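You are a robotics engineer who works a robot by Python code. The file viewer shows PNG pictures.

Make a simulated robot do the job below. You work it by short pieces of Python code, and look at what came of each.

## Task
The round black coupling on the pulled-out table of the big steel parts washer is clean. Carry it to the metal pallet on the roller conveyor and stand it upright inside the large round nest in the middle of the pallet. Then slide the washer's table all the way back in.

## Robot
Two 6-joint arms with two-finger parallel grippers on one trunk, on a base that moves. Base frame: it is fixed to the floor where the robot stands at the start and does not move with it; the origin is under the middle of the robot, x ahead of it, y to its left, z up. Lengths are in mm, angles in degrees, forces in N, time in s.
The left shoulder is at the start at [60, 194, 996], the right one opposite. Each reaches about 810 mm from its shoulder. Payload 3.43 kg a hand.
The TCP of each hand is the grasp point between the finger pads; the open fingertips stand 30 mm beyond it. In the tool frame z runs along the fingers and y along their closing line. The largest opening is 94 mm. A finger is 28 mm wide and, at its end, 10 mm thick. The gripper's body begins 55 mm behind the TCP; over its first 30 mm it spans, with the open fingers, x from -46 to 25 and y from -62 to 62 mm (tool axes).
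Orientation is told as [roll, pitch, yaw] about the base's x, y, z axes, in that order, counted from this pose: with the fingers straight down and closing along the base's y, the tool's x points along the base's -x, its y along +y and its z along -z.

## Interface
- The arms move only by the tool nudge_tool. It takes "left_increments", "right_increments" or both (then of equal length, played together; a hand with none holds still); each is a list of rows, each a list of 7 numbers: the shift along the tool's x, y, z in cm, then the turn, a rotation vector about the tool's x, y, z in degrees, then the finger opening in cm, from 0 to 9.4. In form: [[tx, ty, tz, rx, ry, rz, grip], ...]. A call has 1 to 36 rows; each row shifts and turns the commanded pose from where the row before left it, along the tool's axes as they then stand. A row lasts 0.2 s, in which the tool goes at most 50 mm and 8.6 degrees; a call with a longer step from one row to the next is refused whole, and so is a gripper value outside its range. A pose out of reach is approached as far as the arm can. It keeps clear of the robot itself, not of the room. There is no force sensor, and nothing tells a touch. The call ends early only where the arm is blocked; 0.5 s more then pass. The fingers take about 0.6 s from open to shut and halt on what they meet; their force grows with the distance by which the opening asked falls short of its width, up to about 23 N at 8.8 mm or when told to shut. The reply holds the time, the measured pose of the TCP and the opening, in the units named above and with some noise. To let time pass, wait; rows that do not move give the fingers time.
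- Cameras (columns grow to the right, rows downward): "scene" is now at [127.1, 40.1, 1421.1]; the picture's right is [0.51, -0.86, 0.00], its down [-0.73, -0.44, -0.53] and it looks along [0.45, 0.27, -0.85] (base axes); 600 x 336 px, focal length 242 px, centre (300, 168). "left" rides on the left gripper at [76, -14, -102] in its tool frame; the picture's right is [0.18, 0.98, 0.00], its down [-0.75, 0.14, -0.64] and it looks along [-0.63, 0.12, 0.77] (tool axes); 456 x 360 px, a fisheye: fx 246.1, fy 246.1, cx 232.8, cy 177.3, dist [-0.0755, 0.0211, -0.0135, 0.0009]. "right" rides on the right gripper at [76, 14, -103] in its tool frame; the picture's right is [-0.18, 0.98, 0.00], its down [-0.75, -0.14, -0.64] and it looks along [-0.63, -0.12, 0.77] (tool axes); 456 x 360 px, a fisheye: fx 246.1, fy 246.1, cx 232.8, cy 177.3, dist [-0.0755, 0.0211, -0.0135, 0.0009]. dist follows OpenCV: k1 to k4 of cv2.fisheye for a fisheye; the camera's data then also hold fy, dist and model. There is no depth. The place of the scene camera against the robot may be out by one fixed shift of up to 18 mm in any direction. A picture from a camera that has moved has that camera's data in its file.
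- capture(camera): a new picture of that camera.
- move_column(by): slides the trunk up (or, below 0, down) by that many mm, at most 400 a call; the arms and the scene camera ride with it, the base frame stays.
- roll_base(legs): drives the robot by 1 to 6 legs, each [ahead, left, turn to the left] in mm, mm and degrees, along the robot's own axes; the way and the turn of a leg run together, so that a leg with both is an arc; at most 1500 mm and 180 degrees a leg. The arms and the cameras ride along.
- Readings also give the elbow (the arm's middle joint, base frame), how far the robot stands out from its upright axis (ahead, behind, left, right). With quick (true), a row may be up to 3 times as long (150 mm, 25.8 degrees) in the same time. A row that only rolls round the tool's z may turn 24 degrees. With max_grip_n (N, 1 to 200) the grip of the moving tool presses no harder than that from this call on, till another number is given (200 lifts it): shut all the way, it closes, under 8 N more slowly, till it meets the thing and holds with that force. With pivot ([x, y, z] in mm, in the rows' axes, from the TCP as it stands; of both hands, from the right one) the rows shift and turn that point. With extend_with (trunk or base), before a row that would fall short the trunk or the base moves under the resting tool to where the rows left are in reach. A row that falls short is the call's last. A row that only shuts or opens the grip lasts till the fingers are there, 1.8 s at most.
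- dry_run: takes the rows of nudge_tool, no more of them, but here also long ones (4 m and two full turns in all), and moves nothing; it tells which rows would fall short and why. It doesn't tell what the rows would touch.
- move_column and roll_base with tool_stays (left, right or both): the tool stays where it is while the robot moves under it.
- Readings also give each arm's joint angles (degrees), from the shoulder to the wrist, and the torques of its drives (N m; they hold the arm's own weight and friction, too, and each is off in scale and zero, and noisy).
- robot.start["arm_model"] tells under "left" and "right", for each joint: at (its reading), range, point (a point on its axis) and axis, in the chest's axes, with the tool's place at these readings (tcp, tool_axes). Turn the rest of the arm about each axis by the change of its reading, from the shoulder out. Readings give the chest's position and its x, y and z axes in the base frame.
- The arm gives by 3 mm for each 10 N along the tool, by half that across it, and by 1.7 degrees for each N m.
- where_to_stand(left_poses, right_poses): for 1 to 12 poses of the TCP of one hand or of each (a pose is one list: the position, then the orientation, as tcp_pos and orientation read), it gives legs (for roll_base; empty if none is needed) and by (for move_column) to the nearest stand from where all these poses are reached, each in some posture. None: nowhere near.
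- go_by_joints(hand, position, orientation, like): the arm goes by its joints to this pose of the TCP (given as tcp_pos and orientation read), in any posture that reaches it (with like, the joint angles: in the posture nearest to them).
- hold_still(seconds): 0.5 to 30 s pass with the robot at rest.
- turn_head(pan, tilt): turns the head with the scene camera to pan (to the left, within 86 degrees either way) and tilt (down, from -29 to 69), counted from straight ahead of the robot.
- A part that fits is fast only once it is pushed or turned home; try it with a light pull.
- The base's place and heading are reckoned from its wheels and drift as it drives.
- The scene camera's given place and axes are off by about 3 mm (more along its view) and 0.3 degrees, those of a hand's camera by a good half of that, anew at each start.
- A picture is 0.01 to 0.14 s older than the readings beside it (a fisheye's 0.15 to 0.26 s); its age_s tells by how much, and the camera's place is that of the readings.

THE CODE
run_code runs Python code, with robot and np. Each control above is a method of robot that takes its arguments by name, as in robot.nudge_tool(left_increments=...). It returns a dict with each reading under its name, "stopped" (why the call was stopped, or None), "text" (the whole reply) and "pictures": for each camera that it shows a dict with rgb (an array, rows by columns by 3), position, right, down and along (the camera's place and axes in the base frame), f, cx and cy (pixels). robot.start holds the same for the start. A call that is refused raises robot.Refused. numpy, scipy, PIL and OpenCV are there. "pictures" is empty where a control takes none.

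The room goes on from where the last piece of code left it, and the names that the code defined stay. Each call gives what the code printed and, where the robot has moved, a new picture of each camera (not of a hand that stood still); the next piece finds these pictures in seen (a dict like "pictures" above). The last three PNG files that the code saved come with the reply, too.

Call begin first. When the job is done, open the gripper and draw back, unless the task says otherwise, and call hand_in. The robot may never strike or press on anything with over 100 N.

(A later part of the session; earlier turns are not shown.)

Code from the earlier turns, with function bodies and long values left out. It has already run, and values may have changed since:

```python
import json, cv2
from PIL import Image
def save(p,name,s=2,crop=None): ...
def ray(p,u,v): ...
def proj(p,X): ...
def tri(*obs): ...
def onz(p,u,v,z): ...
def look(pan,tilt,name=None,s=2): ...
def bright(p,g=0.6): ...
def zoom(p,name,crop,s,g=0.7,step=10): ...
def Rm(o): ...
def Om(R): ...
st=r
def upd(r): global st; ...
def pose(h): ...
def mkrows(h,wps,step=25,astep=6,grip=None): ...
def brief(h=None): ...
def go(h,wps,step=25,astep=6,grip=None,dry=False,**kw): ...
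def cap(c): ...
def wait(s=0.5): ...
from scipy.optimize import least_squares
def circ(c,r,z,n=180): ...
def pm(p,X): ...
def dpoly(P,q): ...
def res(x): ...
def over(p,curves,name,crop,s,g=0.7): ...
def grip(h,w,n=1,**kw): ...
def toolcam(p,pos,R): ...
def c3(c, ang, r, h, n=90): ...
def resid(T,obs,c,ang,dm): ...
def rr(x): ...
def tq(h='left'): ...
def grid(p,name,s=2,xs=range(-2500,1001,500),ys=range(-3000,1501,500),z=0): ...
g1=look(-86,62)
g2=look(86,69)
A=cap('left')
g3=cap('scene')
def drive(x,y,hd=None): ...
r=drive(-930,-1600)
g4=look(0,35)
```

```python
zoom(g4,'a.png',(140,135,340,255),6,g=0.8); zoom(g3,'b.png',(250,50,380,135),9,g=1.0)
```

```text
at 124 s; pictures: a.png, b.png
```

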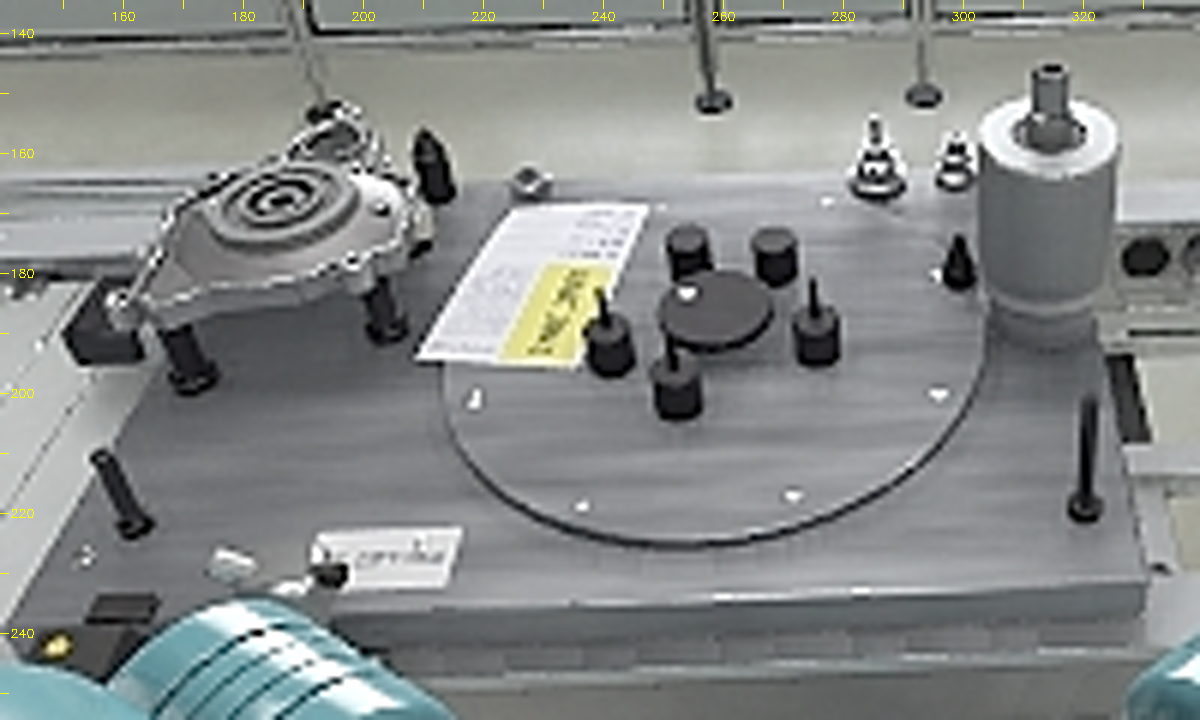

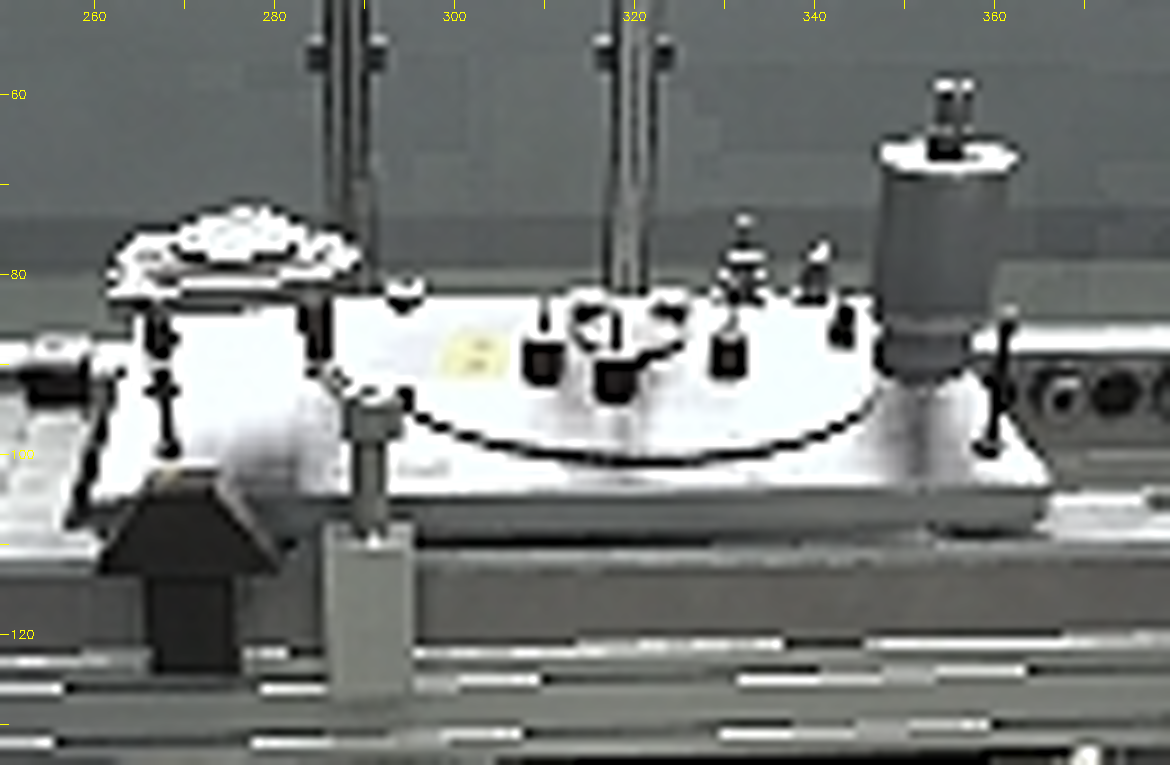

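```python
for n,(a,b) in dict(frontpost=((252.5,200),(318,92)),rpost=((275.5,191),(330.5,89.3)),lpost=((241,193),(309.7,90)),rotor_top=((314.5,146),(355.5,59)),pinbase=((320.3,219),(359.3,99.3)),pintop=((321,200.5),(361.5,84.5)),corner=((330,231.5),(366,103.7)),lpin=((162,222),(268.3,99))).items():
    print(n,tri((g4,*a),(g3,*b)))
for z in (800,830,860):
    print(z,onz(g4,259,186,z+12),onz(g4,330,231.5,z),onz(g4,330,247,z-40),onz(g4,330,268,z-120))
```

```text
frontpost (array([ -763.1, -2517.2,   909.5]), [0.5, 0.5])
rpost (array([ -858.4, -2568.3,   912.6]), [0.1, 0.1])
lpost (array([ -706.6, -2564.9,   909. ]), [0.9, 0.9])
rotor_top (array([-1027.7, -2620.4,  1107.7]), [0.7, 0.7])
pinbase (array([-1041.5, -2419.8,   888.5]), [1.0, 1.0])
pintop (array([-1040.1, -2417.6,   989.7]), [0.3, 0.3])
corner (array([-1074.7, -2364.1,   877.9]), [0.3, 0.3])
lpin (array([ -417.2, -2424.6,   891.2]), [3.1, 3.1])
800 [ -759.6 -2728.8   812. ] [-1088.9 -2429.4   800. ] [-1085.3 -2381.5   760. ] [-1084.9 -2336.4   680. ]
830 [ -766.3 -2692.    842. ] [-1083.4 -2404.3   830. ] [-1080.1 -2359.2   790. ] [-1080.2 -2317.6   710. ]
860 [ -773.1 -2655.3   872. ] [-1077.8 -2379.1   860. ] [-1074.9 -2337.    820. ] [-1075.5 -2298.7   740. ]
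at 124 s; pictures: none, as the robot has not moved
```

```python
def rel(f,l,z):
    X,Y,H=st['robot x, y, heading']; a=np.radians(H)
    return np.array([X+f*np.cos(a)-l*np.sin(a),Y+f*np.sin(a)+l*np.cos(a),z])
H=st['robot x, y, heading'][2]
go('right',[(rel(380,-110,1170),[0,0,H])],dry=True)
go('right',[(rel(380,-110,1170),[0,0,H])])
go('left',[(rel(380,230,1110),[0,0,H])],step=12)
r=drive(-900,-1850)
wait(); g5=look(5,50); grid(g5,'a.png'); zoom(g5,'b.png',(200,90,400,220),6,g=0.8)
```

```text
every row is in reach
right [-1054.9, -1961.6, 1169.6] [0.1, -0.2, -91.9] w 94.0 q [-26.1, 11.5, 0.0, 110.6, -19.4, 67.9, 34.9] tq [-4.12, -4.72, -0.34, -4.94, -0.04, 0.13, 0.07] el [-1195.4, -1725.8, 1450.1]
t 125.1 base [-933.3, -1587.6, -91.7] chest [-933.0, -1587.7, 1147.6] out [436.0, 322.0, 354.0, 355.0] stopped None
left [-714.1, -1974.7, 1110.2] [0.1, 0.0, -92.1] w 77.6 q [-4.0, 7.0, 0.0, 120.1, -24.2, 56.7, 18.0] tq [-4.71, -11.73, -0.29, -7.68, -0.12, -0.12, -0.01] el [-642.4, -1731.4, 1442.9]
t 126.9 base [-933.3, -1587.6, -91.7] chest [-933.1, -1587.6, 1147.8] out [431.0, 322.0, 361.0, 355.0] stopped None
left [-684.1, -2234.9, 1111.7] [0.1, -0.2, -92.1] w 77.6 q [-4.1, 7.0, 0.0, 120.2, -24.3, 56.7, 18.2] tq [-4.56, -11.37, -0.28, -7.9, -0.25, -0.23, -0.02] el [-610.1, -1996.4, 1442.2]
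right [-1027.5, -2225.0, 1169.5] [0.1, -0.2, -91.8] w 94.0 q [-26.0, 11.7, 0.0, 110.6, -19.4, 67.9, 34.9] tq [-3.74, -4.94, -0.52, -4.73, -0.12, -0.09, 0.01] el [-1168.5, -1991.6, 1450.1]
t 131.6 base [-901.0, -1852.6, -92.1] chest [-904.0, -1849.2, 1146.8] out [428.0, 317.0, 359.0, 356.0] stopped None
at 133 s; pictures: scene, right, left, a.png, b.png
```

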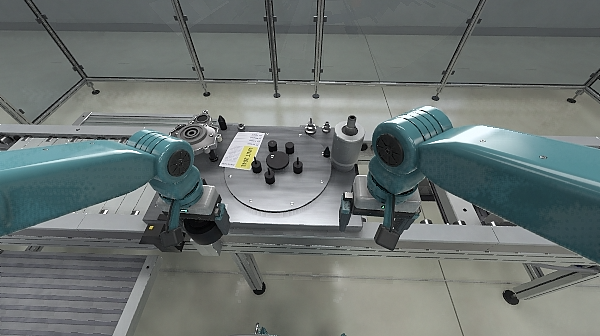

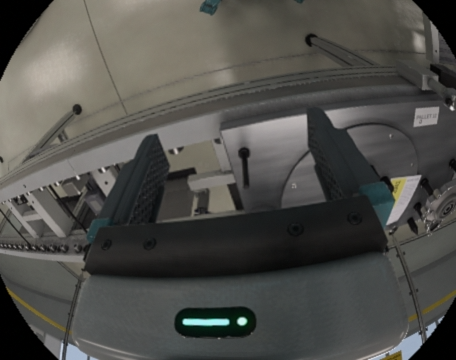

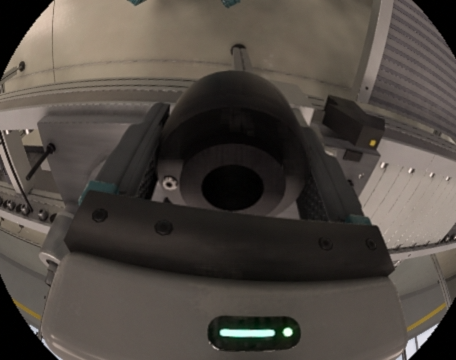

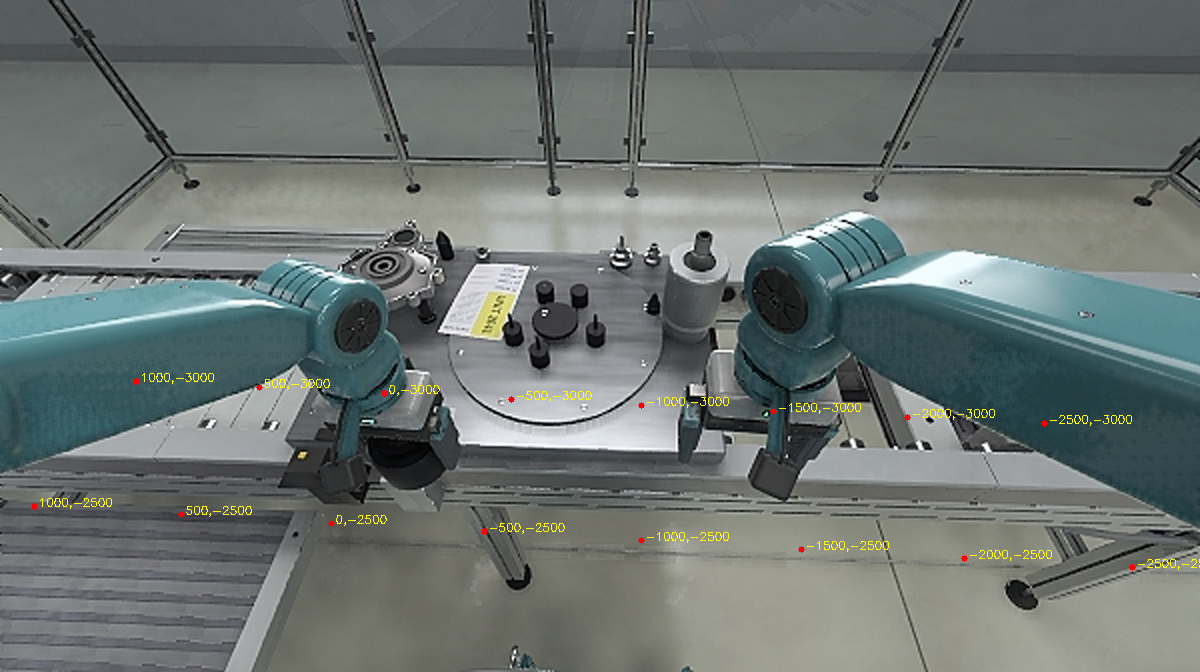

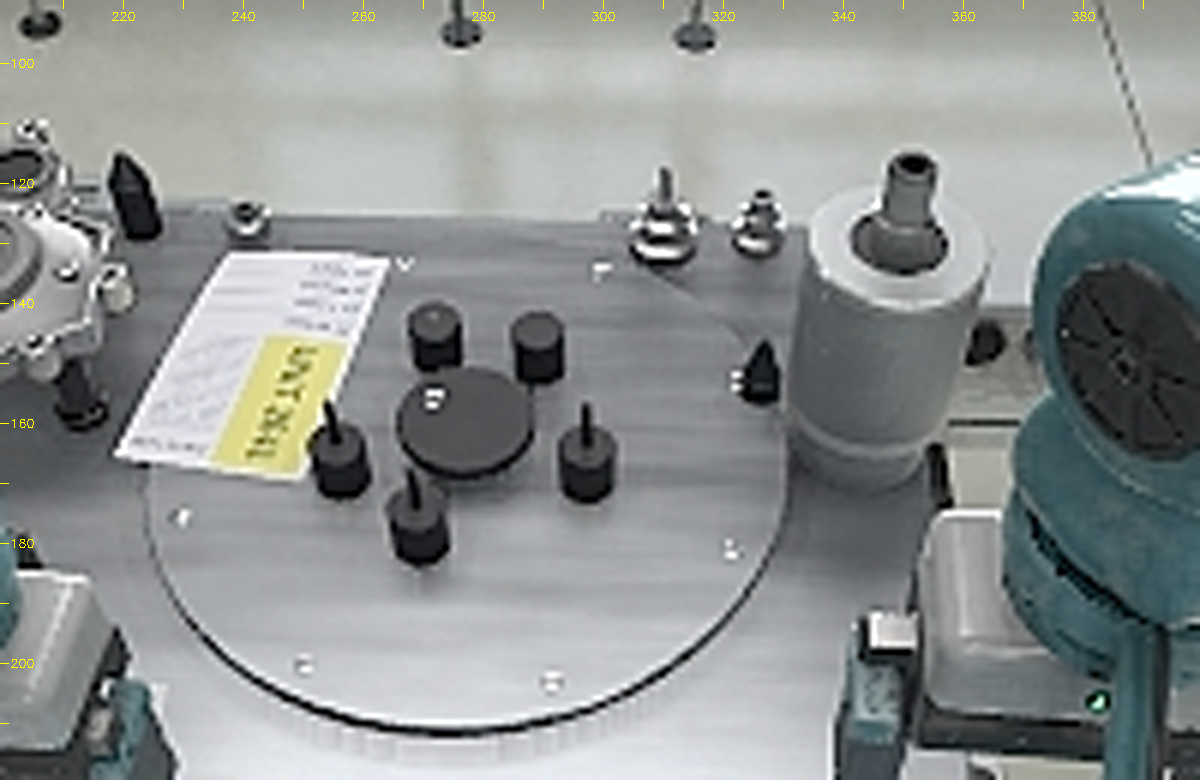

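```python
r=drive(-900,-1985)
wait(); g6=look(10,58); zoom(g6,'b.png',(200,90,400,220),6,g=0.8)
print(tri((g5,277,159.3),(g4,259,185.7)))
H=st['robot x, y, heading'][2]
go('right',[([-900,-2470,1130],[0,0,H+15])],dry=True)
```

```text
left [-681.2, -2374.8, 1108.5] [-0.1, 0.0, -92.2] w 77.6 q [-4.1, 6.9, 0.0, 120.2, -24.3, 56.7, 18.1] tq [-4.86, -11.36, -0.25, -7.86, 0.26, 0.01, -0.08] el [-609.7, -2126.9, 1439.9]
right [-1023.2, -2362.7, 1167.3] [-0.1, -0.1, -92.1] w 94.0 q [-26.0, 11.6, 0.0, 110.7, -19.4, 67.8, 34.9] tq [-3.93, -5.55, -0.83, -5.03, -0.16, 0.28, 0.14] el [-1165.3, -2122.2, 1451.0]
t 136.3 base [-900.9, -1984.2, -92.2] chest [-897.4, -1987.9, 1148.9] out [433.0, 305.0, 364.0, 355.0] stopped None
(array([ -783.6, -2592.2,   925.1]), [1.1, 1.1])
every row is in reach
at 138 s; pictures: scene, right, left, b.png
```

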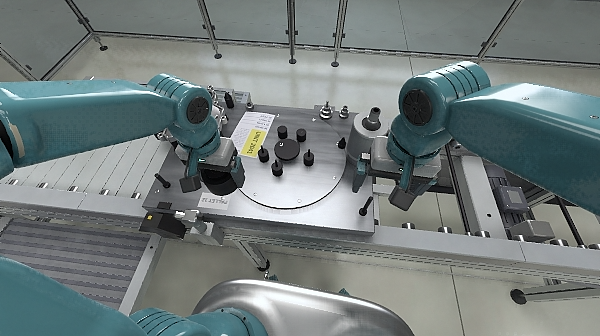

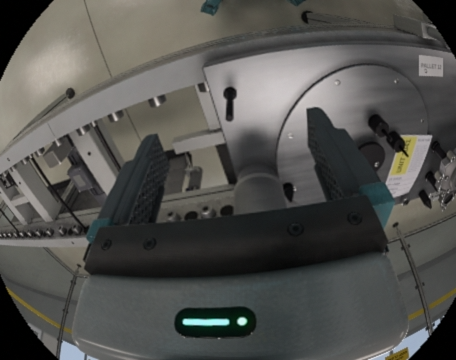

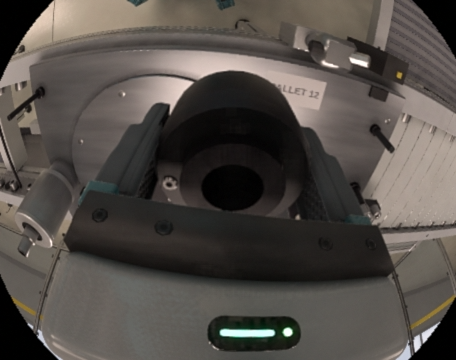

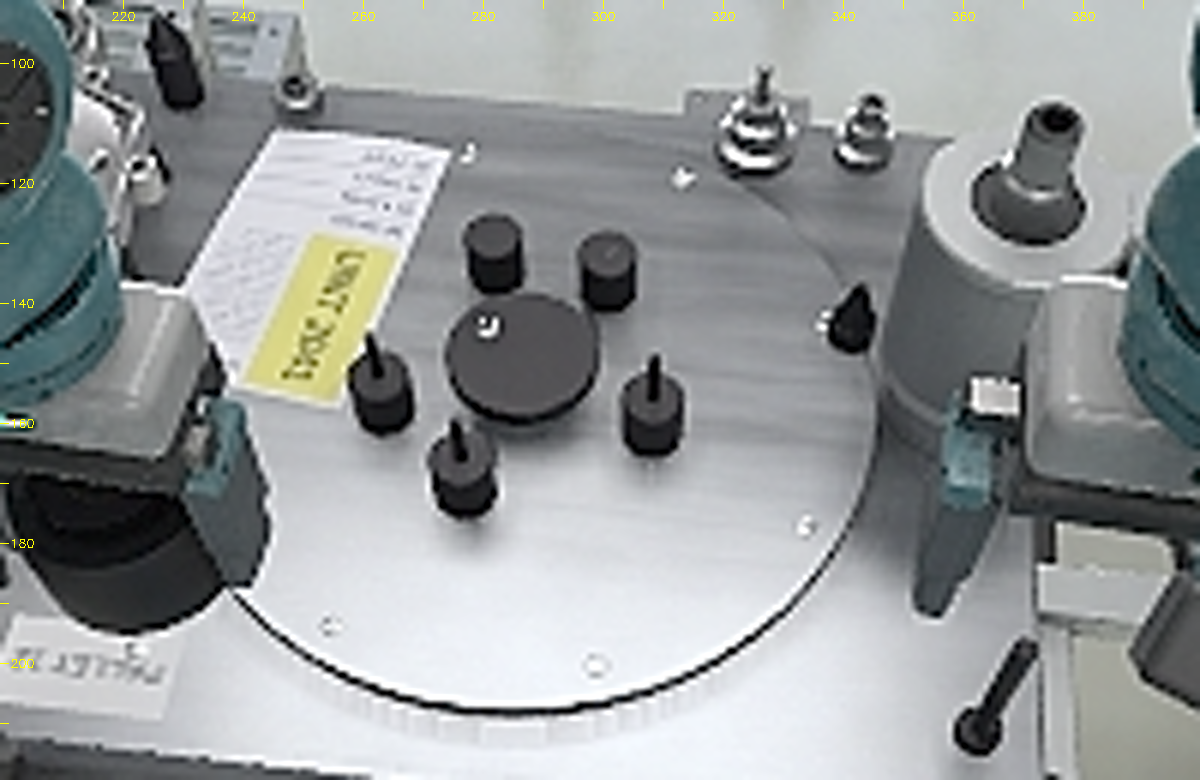

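```python
go('left',[([-610,-2360,1110],None)],step=12)
go('right',[([-900,-2400,1150],[0,0,H]),([-800,-2490,1080],[0,0,H])],step=20); wait()
N1=cap('right'); zoom(N1,'a.png',(130,60,340,230),6,g=0.7)
```

```text
left [-612.6, -2357.9, 1109.8] [0.2, -0.1, -92.3] w 77.6 q [8.2, 2.4, 0.0, 120.3, -24.1, 56.6, 4.9] tq [-3.82, -11.72, -0.29, -7.92, 0.02, 0.0, -0.1] el [-596.0, -2104.2, 1441.2]
t 140.0 base [-900.9, -1984.3, -92.2] chest [-901.0, -1985.0, 1148.3] out [430.0, 305.0, 371.0, 356.0] stopped None
right [-823.5, -2469.1, 1097.6] [0.0, -0.2, -92.1] w 94.0 q [-37.7, 52.3, 0.0, 70.0, -16.7, 70.9, 45.0] tq [-5.56, -11.3, -0.75, -5.07, -0.13, 0.0, -0.01] el [-1004.8, -2257.0, 1362.3]
t 143.4 base [-900.9, -1984.3, -92.2] chest [-900.8, -1985.4, 1148.3] out [531.0, 305.0, 372.0, 356.0] stopped None
at 144 s; pictures: scene, right, left, a.png
```

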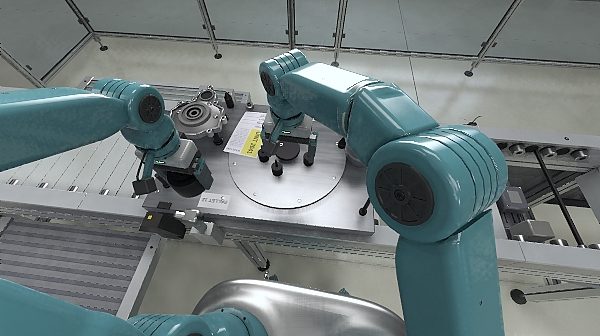

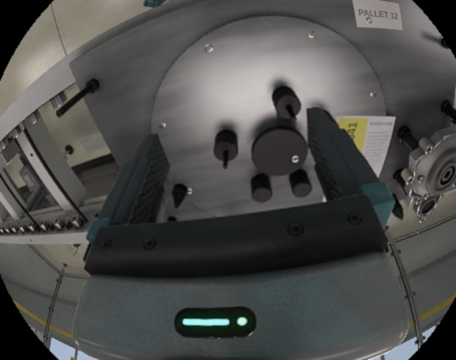

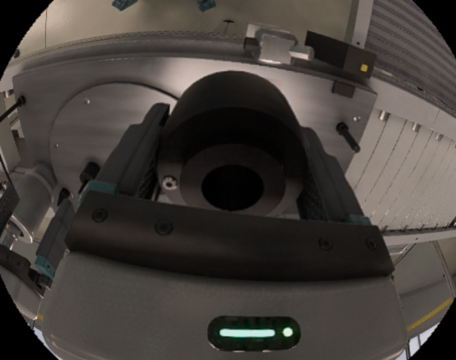

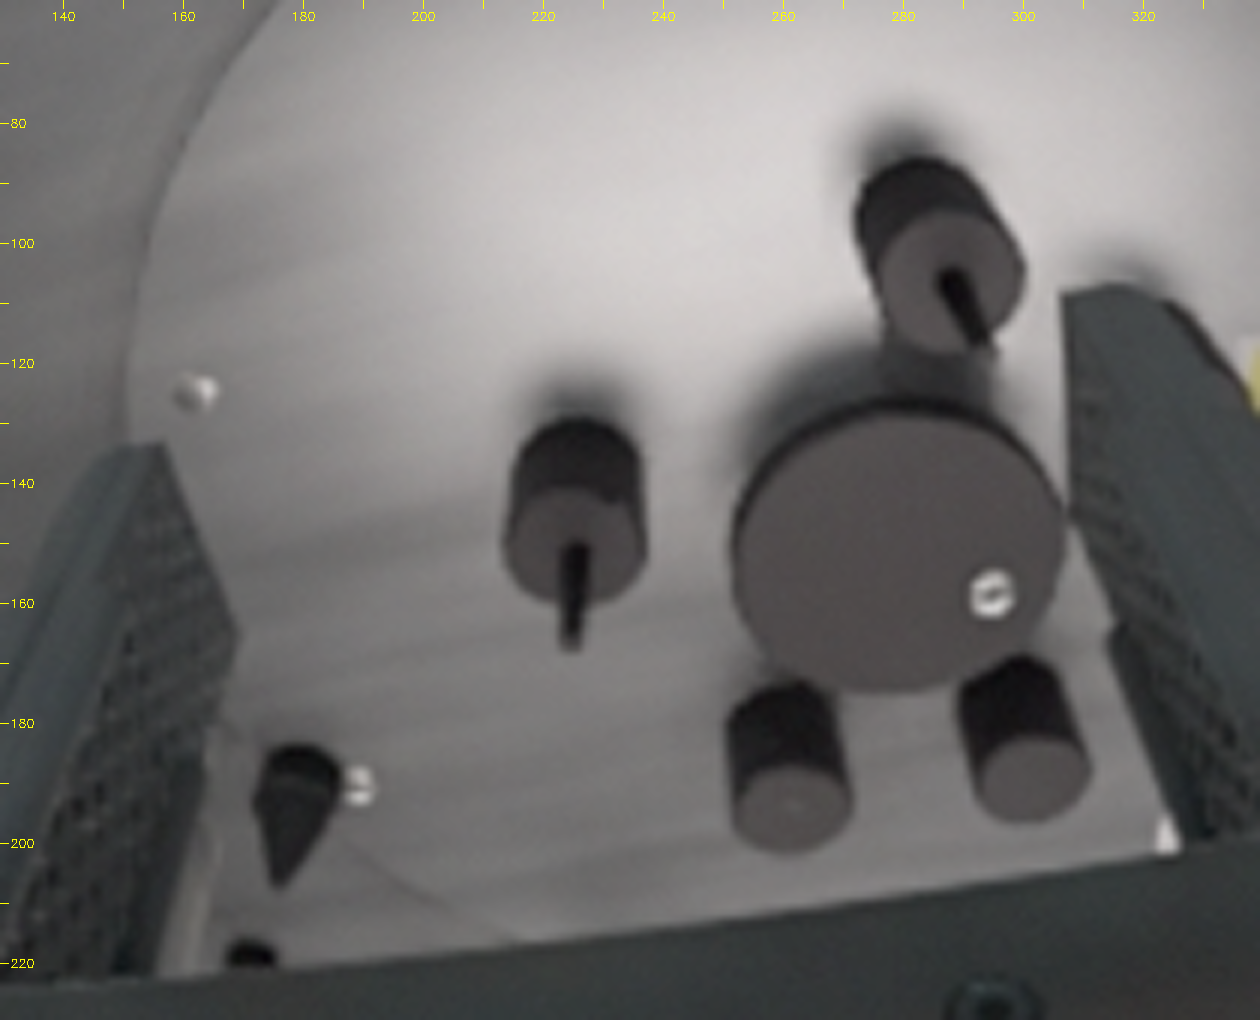

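```python
brief('right')
r=go('right',[([-900,-2500,1075],[0,0,H+35])],step=15); print(r['text']); wait()
N2=cap('right'); zoom(N2,'a.png',(130,60,340,230),6,g=0.7)
```

```text
right [-823.7, -2469.0, 1097.7] [0.1, -0.2, -92.1] w 94.0 q [-37.7, 52.2, 0.0, 70.0, -16.7, 70.9, 45.0] tq [-5.73, -11.13, -0.48, -5.22, -0.1, 0.13, 0.03] el [-1004.8, -2257.0, 1362.3]
t 143.9 base [-900.9, -1984.3, -92.2] chest [-900.9, -1985.3, 1148.3] out [531.0, 305.0, 371.0, 356.0] stopped None
right [-901.4, -2496.5, 1075.3] [-0.1, 0.4, -57.3] w 94.0 q [-28.5, 49.0, 0.0, 75.8, -19.3, 66.5, 3.1] tq [-6.44, -10.59, -0.56, -5.1, -0.07, 0.17, -0.04] el [-1051.2, -2270.9, 1364.0]
t 145.7 base [-900.9, -1984.3, -92.2] chest [-900.5, -1984.6, 1148.3] out [563.0, 305.0, 372.0, 356.0] stopped None
t: 145.7
left_tcp_pos: [-611.5, -2357.6, 1110.0]
left_orientation: [0.1, -0.1, -92.3]
left_gripper_width: 77.6
left_joint angles: [8.2, 2.4, 0.0, 120.3, -24.1, 56.6, 4.9]
left_joint torques: [-4.03, -11.47, -0.25, -7.87, 0.03, -0.12, -0.1]
left_elbow: [-596.0, -2104.2, 1441.2]
right_tcp_pos: [-901.4, -2496.5, 1075.3]
right_orientation: [-0.1, 0.4, -57.3]
right_gripper_width: 94.0
right_joint angles: [-28.5, 49.0, 0.0, 75.8, -19.3, 66.5, 3.1]
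right_joint torques: [-6.44, -10.59, -0.56, -5.1, -0.07, 0.17, -0.04]
right_elbow: [-1051.2, -2270.9, 1364.0]
right joints allow a turn about the tool's z of: [170.0, -170.0]
trunk travel left (down, up): [-577.0, 13.0]
robot x, y, heading: [-900.9, -1984.3, -92.2]
stands out: [563.0, 305.0, 372.0, 356.0]
chest position: [-900.5, -1984.6, 1148.3]
chest axes: [[-0.0373, -0.9993, -0.0003], [0.9993, -0.0373, -0.0011], [0.001, -0.0004, 1.0]]
head pan, tilt: [9.9, 58.0]
at 146 s; pictures: scene, right, a.png
```

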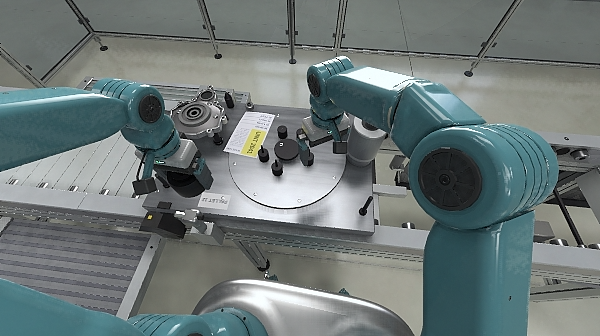

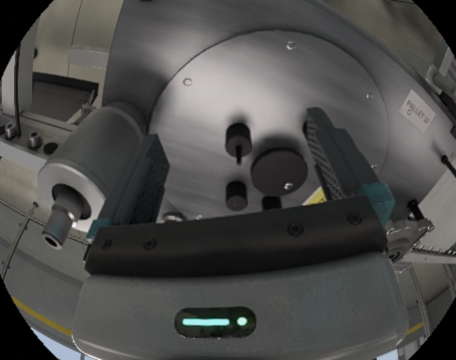

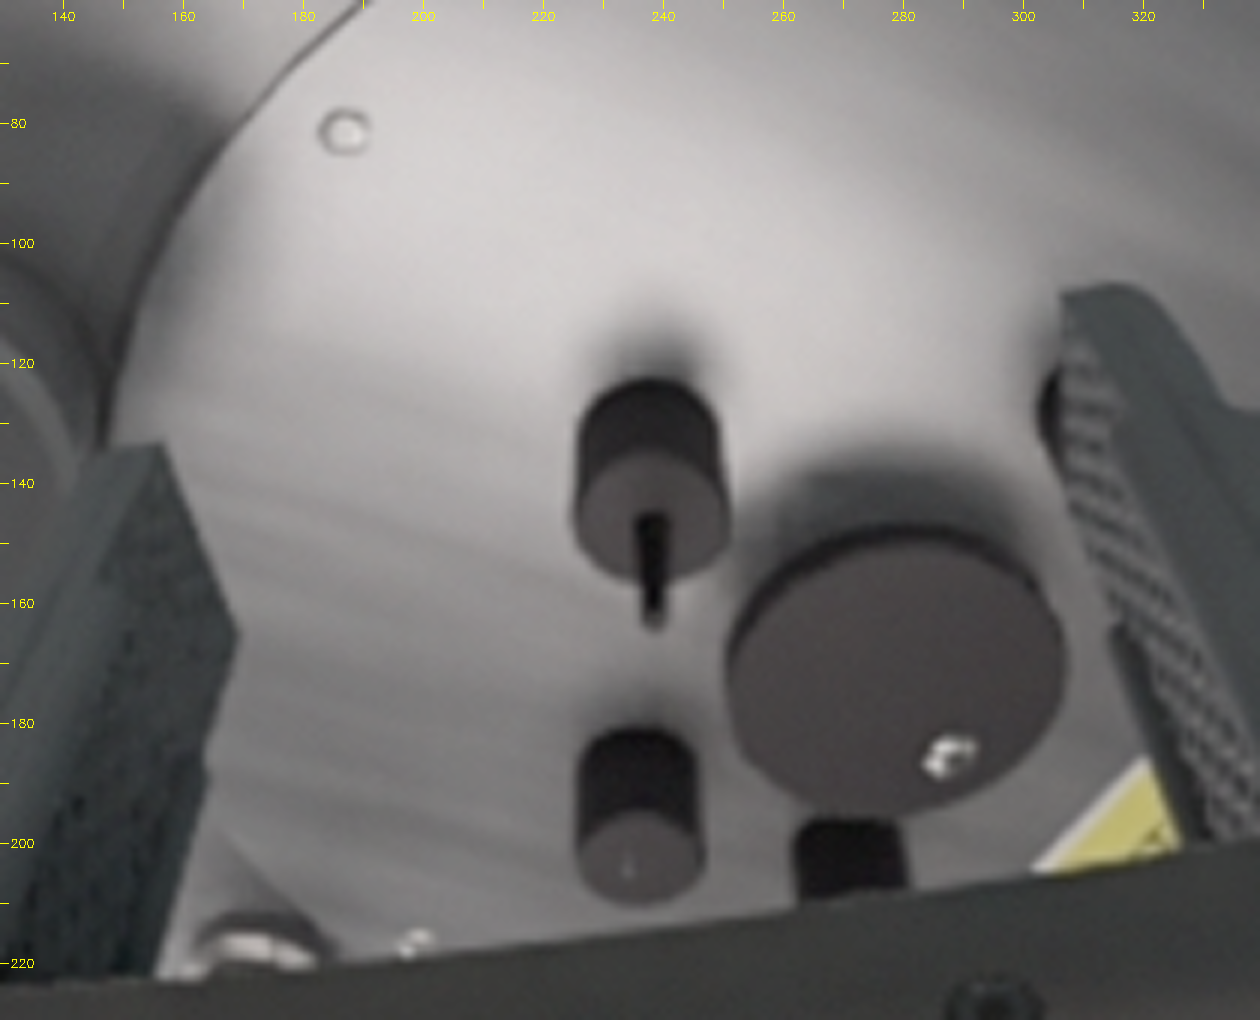

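```python
P={'screw':((294.7,158.5),(287.7,185.7),(280.8,143.8)),
'Rpin_top':((224.5,167),(238.4,163.5),(308.5,149.3)),
'Rpost_top':((225.2,150.7),(238,145.5),(308.2,156.3)),
'BRpost_top':((261.5,194.5),(236,202.5),(300.7,132.3)),
'bolt':((161.8,124.7),(186.8,81.5),(333.8,177.2)),
'bolt2':((189.3,190.3),(198.7,216.7),(337,143)),
}
for n,(a,b,c) in P.items():
    X,e=tri((N1,*a),(N2,*b)); print(n,X,e,proj(g6,X),c)
seat=[(N1,[(251.5,151),(256,139),(268,130.5),(280,128.7),(294,131.5),(304,140),(307,150),(303,163),(278,175),(260,168)]),(N2,[(250.5,173),(256,160),(268,152),(281,150),(295,153),(304,162),(307.3,172),(302,184),(290,192.5),(277,195.5),(260,190)])]
def res(x):
    o=[]
    for p,Q in seat:
        Pp=pm(p,circ(x[:2],x[2],x[3],90)); o+=[dpoly(Pp,np.array(q)) for q in Q]
    return o
f=least_squares(res,[-783,-2592,40,920]); print(f.x,np.round(f.fun,1)); SE=f.x
for n,(u,v) in dict(F=(288,106.5),BL=(301,189.5)).items(): print(n,onz(N1,u,v,SE[3]))
```

```text
screw [ -760.7 -2620.3   903.3] [1.0, 1.0] [281.8 145.6] (280.8, 143.8)
Rpin_top [ -859.1 -2581.8   946.2] [0.6, 0.6] [309.2 150.4] (308.5, 149.3)
Rpost_top [ -859.2 -2581.6   907.8] [1.0, 1.0] [308.8 157.2] (308.2, 156.3)
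BRpost_top [ -821.3 -2678.6   908. ] [1.1, 1.1] [301.4 133.7] (300.7, 132.3)
bolt [ -950.1 -2534.9   870.8] [0.7, 0.7] [333.9 178. ] (333.8, 177.2)
bolt2 [ -892.2 -2564.2  1030.6] [19.7, 19.7] [321.  139.1] (337, 143)
[ -782.3 -2608.2    42.5   899.3] [0.2 0.4 0.2 1.2 1.2 0.5 0.4 1.3 0.8 1.1 0.3 0.9 1.  0.5 0.4 0.3 0.7 0.4 0.  0.1 1.5]
F [ -761.4 -2535.7   899.3]
BL [ -752.6 -2693.2   899.3]
at 146 s; pictures: none, as the robot has not moved
```

```python
wps=[([-890,-2450,1075],[0,-20,H+12]),([-870,-2450,1005],[0,-42,H+20])]
go('right',wps,dry=True)
```

```text
every row is in reach
at 146 s; pictures: scene
```

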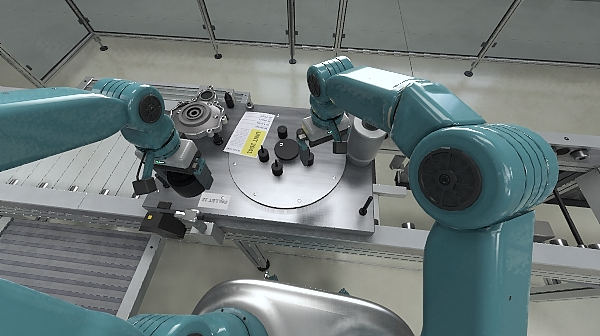

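```python
r=go('right',wps,step=15,astep=4); wait()
N3=cap('right'); zoom(N3,'a.png',(150,70,340,210),6,g=0.6)
```

```text
right [-870.6, -2450.5, 1004.5] [0.4, -41.9, -72.7] w 94.0 q [-34.2, 42.7, 0.0, 125.8, -130.8, 30.6, 135.8] tq [-5.2, -8.94, -0.46, -3.39, -0.49, 0.78, -0.04] el [-1050.4, -2238.7, 1393.8]
t 149.5 base [-901.0, -1984.3, -92.2] chest [-901.4, -1985.2, 1148.3] out [512.0, 305.0, 371.0, 356.0] stopped None
at 150 s; pictures: scene, right, a.png
```

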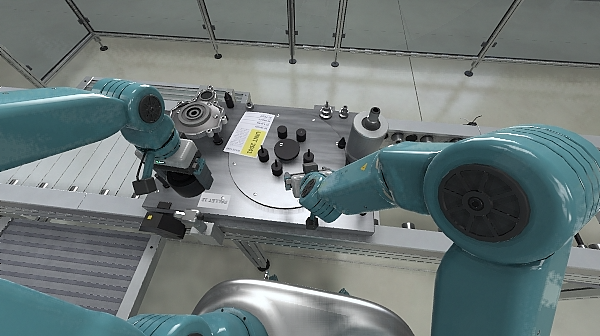

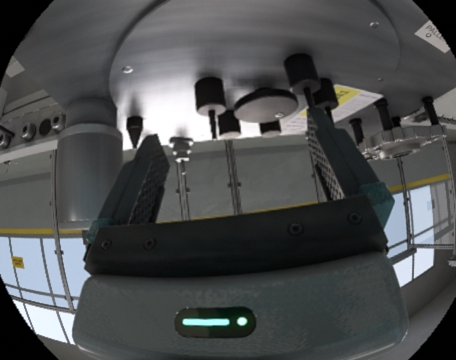

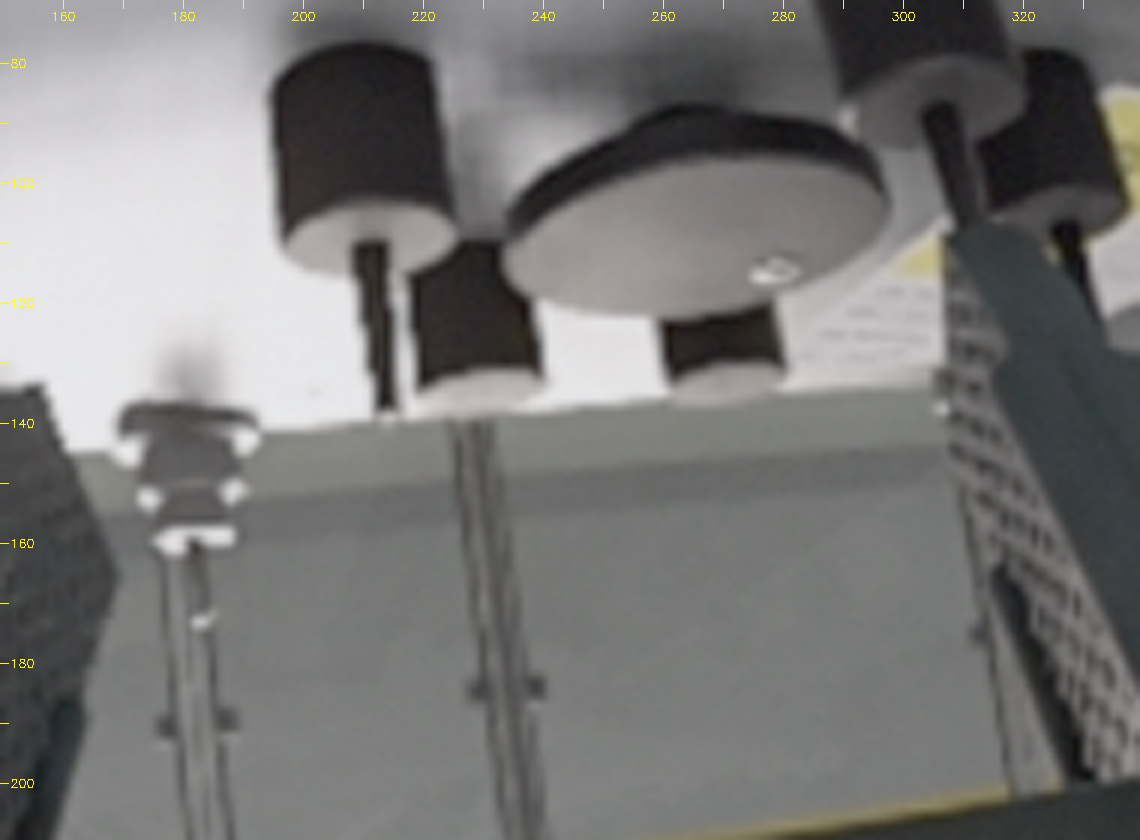

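```python
r=go('right',[([-945,-2445,1030],[0,-35,H+42])],step=15,astep=4); wait()
N4=cap('right'); over(N4,[circ(SE[:2],SE[2],SE[3])],'a.png',(150,50,340,210),5,g=0.6)
go('left',[([-750,-2480,1090],[0,0,-90]),([-782,-2608,1020],[0,0,-90]),([-782,-2608,930],[0,0,-90])],dry=True)
```

```text
right [-945.5, -2445.2, 1029.5] [0.2, -35.2, -50.1] w 94.0 q [-17.6, 29.2, 0.0, 127.5, -129.1, 3.6, 99.3] tq [-5.11, -7.67, -0.12, -3.84, -0.08, 0.14, 0.05] el [-1141.8, -2212.5, 1410.4]
t 151.7 base [-900.9, -1984.3, -92.2] chest [-900.9, -1985.0, 1148.3] out [521.0, 305.0, 371.0, 356.0] stopped None
every row is in reach
at 152 s; pictures: scene, right, a.png
```

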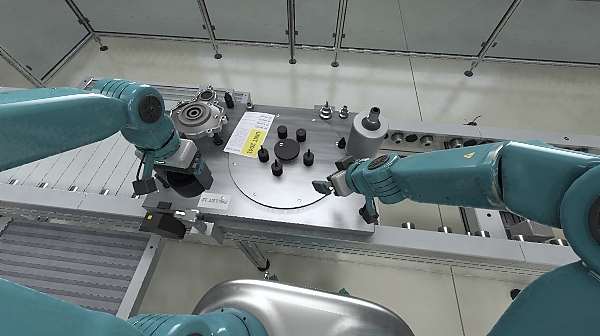

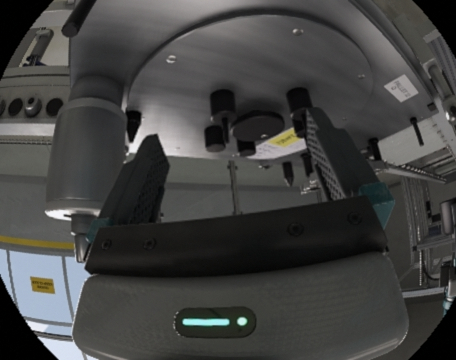

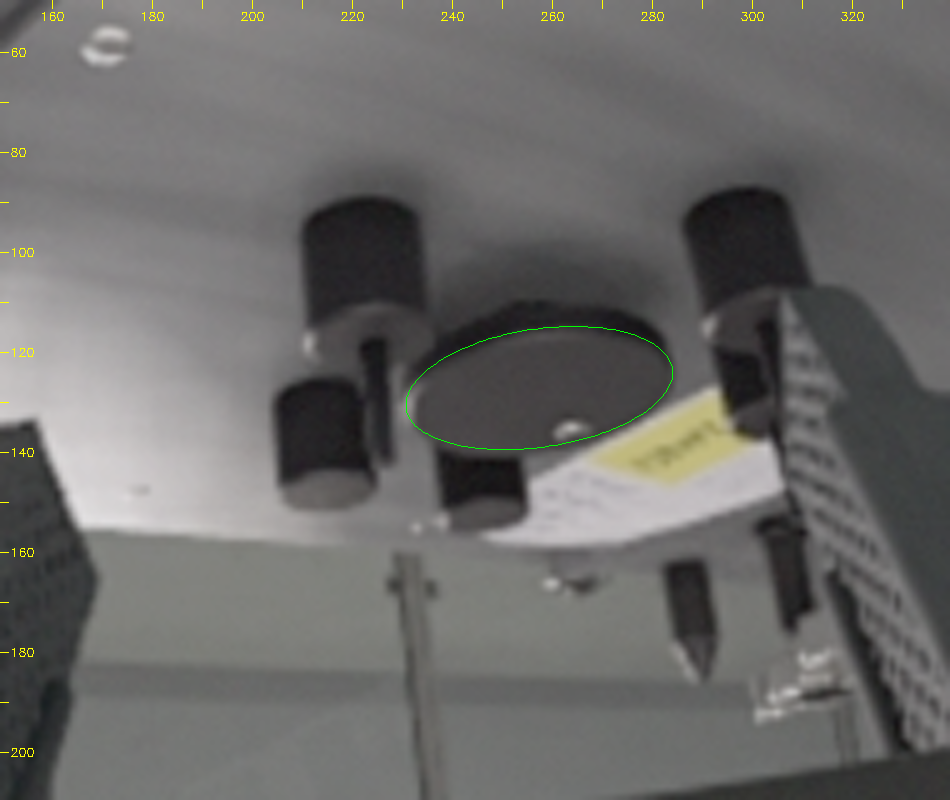

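```python
r=go('left',[([-750,-2480,1090],[0,0,-90]),([-782,-2607,1030],[0,0,-90])],step=12,astep=4); wait(1); brief()
M1=cap('left'); N5=cap('right')
posts=[[-859.2,-2581.6],[-821.3,-2678.6]]
over(M1,[circ(SE[:2],SE[2],SE[3])]+[circ(c,17,908) for c in posts],'a.png',(110,10,360,210),5,g=0.6)
p,R=pose('left')
over(N5,[circ(SE[:2],SE[2],SE[3]),circ(p[:2],40,p[2]-38)],'b.png',(170,70,330,230),5,g=0.6)
```

```text
left [-781.3, -2607.9, 1030.7] [-0.3, 0.0, -90.1] w 77.6 q [-8.1, 57.9, 0.0, 54.1, -20.7, 71.9, 17.2] tq [-9.67, -23.6, -0.26, -9.1, 0.0, -0.05, -0.11] el [-711.7, -2338.6, 1296.7]
t 158.5 base [-900.9, -1984.3, -92.2] chest [-901.3, -1985.3, 1148.3] out [665.0, 305.0, 355.0, 356.0] stopped None
left [-781.3, -2608.4, 1031.1] [-0.3, 0.0, -90.1] w 77.6 q [-8.1, 58.0, 0.0, 54.0, -20.7, 72.0, 17.2] tq [-9.39, -23.85, -0.29, -8.96, 0.01, -0.04, -0.06] el [-708.9, -2334.8, 1291.5]
right [-945.7, -2445.7, 1029.0] [0.2, -35.2, -50.1] w 94.0 q [-17.7, 29.3, 0.0, 127.5, -129.5, 3.8, 99.8] tq [-4.83, -7.41, -0.59, -3.69, -0.1, 0.15, 0.01] el [-1141.8, -2212.5, 1410.4]
t 159.5 base [-900.9, -1984.3, -92.2] chest [-901.1, -1986.1, 1147.1] out [665.0, 305.0, 355.0, 356.0] stopped None
at 160 s; pictures: scene, left, a.png, b.png
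```

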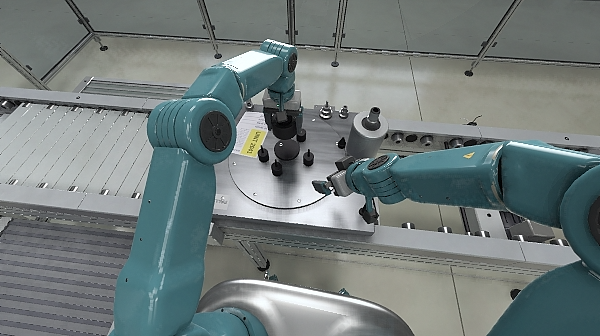

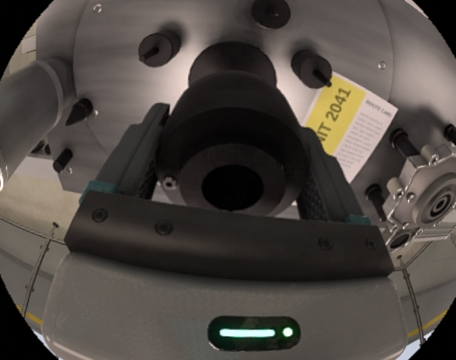

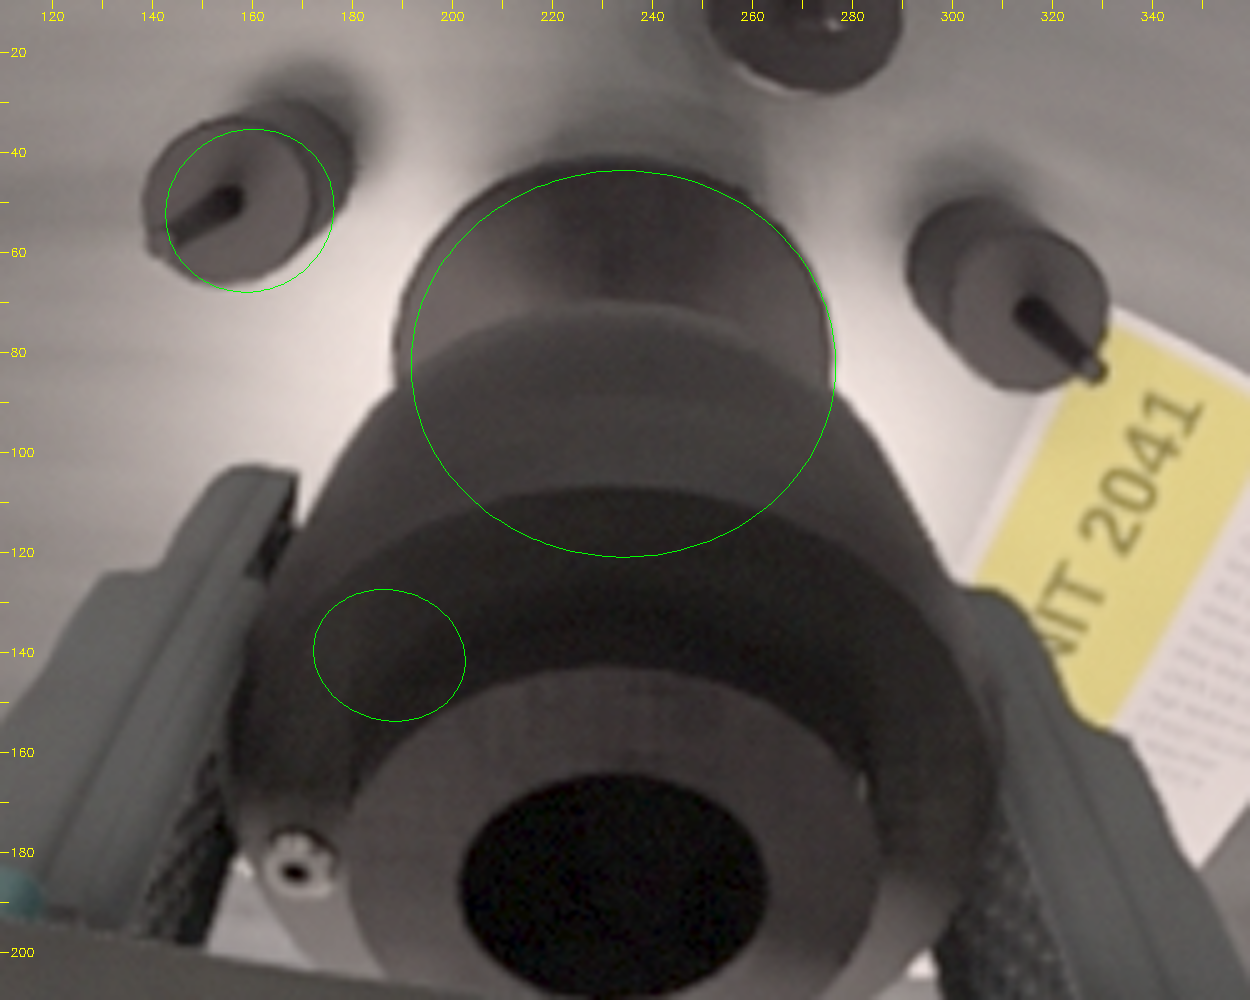

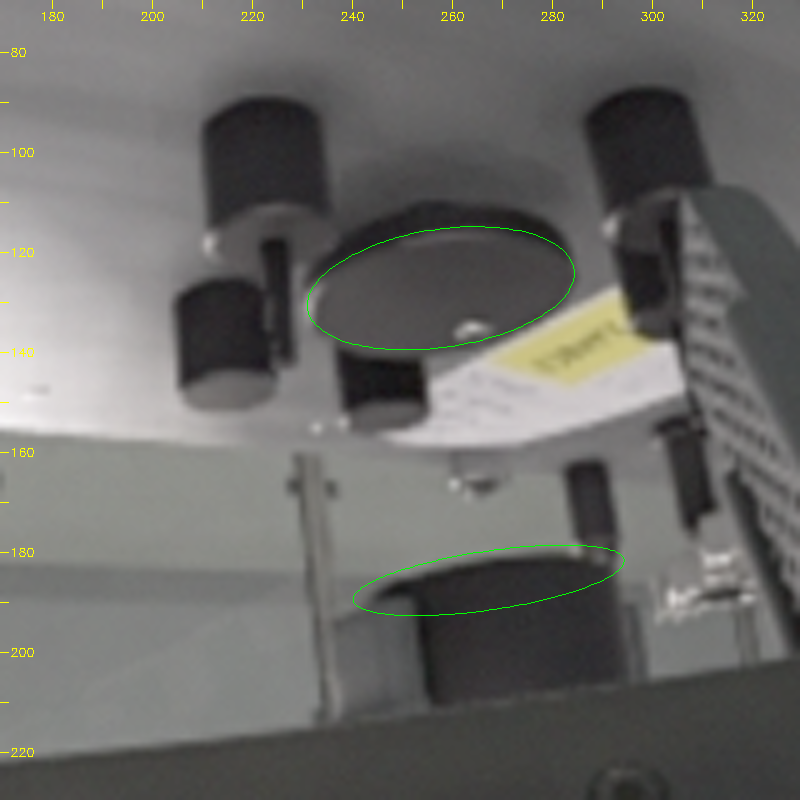

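```python
r=go('left',[([-783.5,-2607,953],[0,0,-90])],step=7,astep=4); print(tq()); brief('left')
M2=cap('left'); N6=cap('right'); p,R=pose('left')
over(M2,[circ(SE[:2],SE[2],SE[3])]+[circ(c,17,908) for c in posts],'a.png',(80,10,390,210),4,g=0.6)
over(N6,[circ(SE[:2],SE[2],SE[3]),circ(p[:2],40,p[2]-38)],'b.png',(190,80,320,200),7,g=0.5)
```

```text
left [-785.7, -2604.3, 952.9] [0.4, 0.1, -90.1] w 77.6 q [-5.8, 63.5, 0.0, 58.6, -23.0, 62.1, 19.5] tq [-9.68, -24.7, -0.25, -8.42, 0.01, 0.03, -0.06] el [-711.9, -2352.8, 1261.2]
t 162.4 base [-900.9, -1984.3, -92.2] chest [-901.2, -1985.9, 1147.1] out [663.0, 305.0, 355.0, 356.0] stopped None
[-9.56, -24.23, -0.24, -8.3, -0.03, -0.04, -0.05]
left [-785.7, -2604.4, 953.1] [0.3, 0.1, -90.1] w 77.6 q [-5.8, 63.5, 0.0, 58.6, -23.0, 62.1, 19.5] tq [-9.55, -24.28, -0.2, -8.31, -0.03, -0.04, -0.04] el [-711.9, -2352.8, 1261.2]
t 163.9 base [-900.9, -1984.3, -92.2] chest [-901.1, -1986.0, 1147.1] out [663.0, 305.0, 355.0, 356.0] stopped None
at 164 s; pictures: scene, left, a.png, b.png
```

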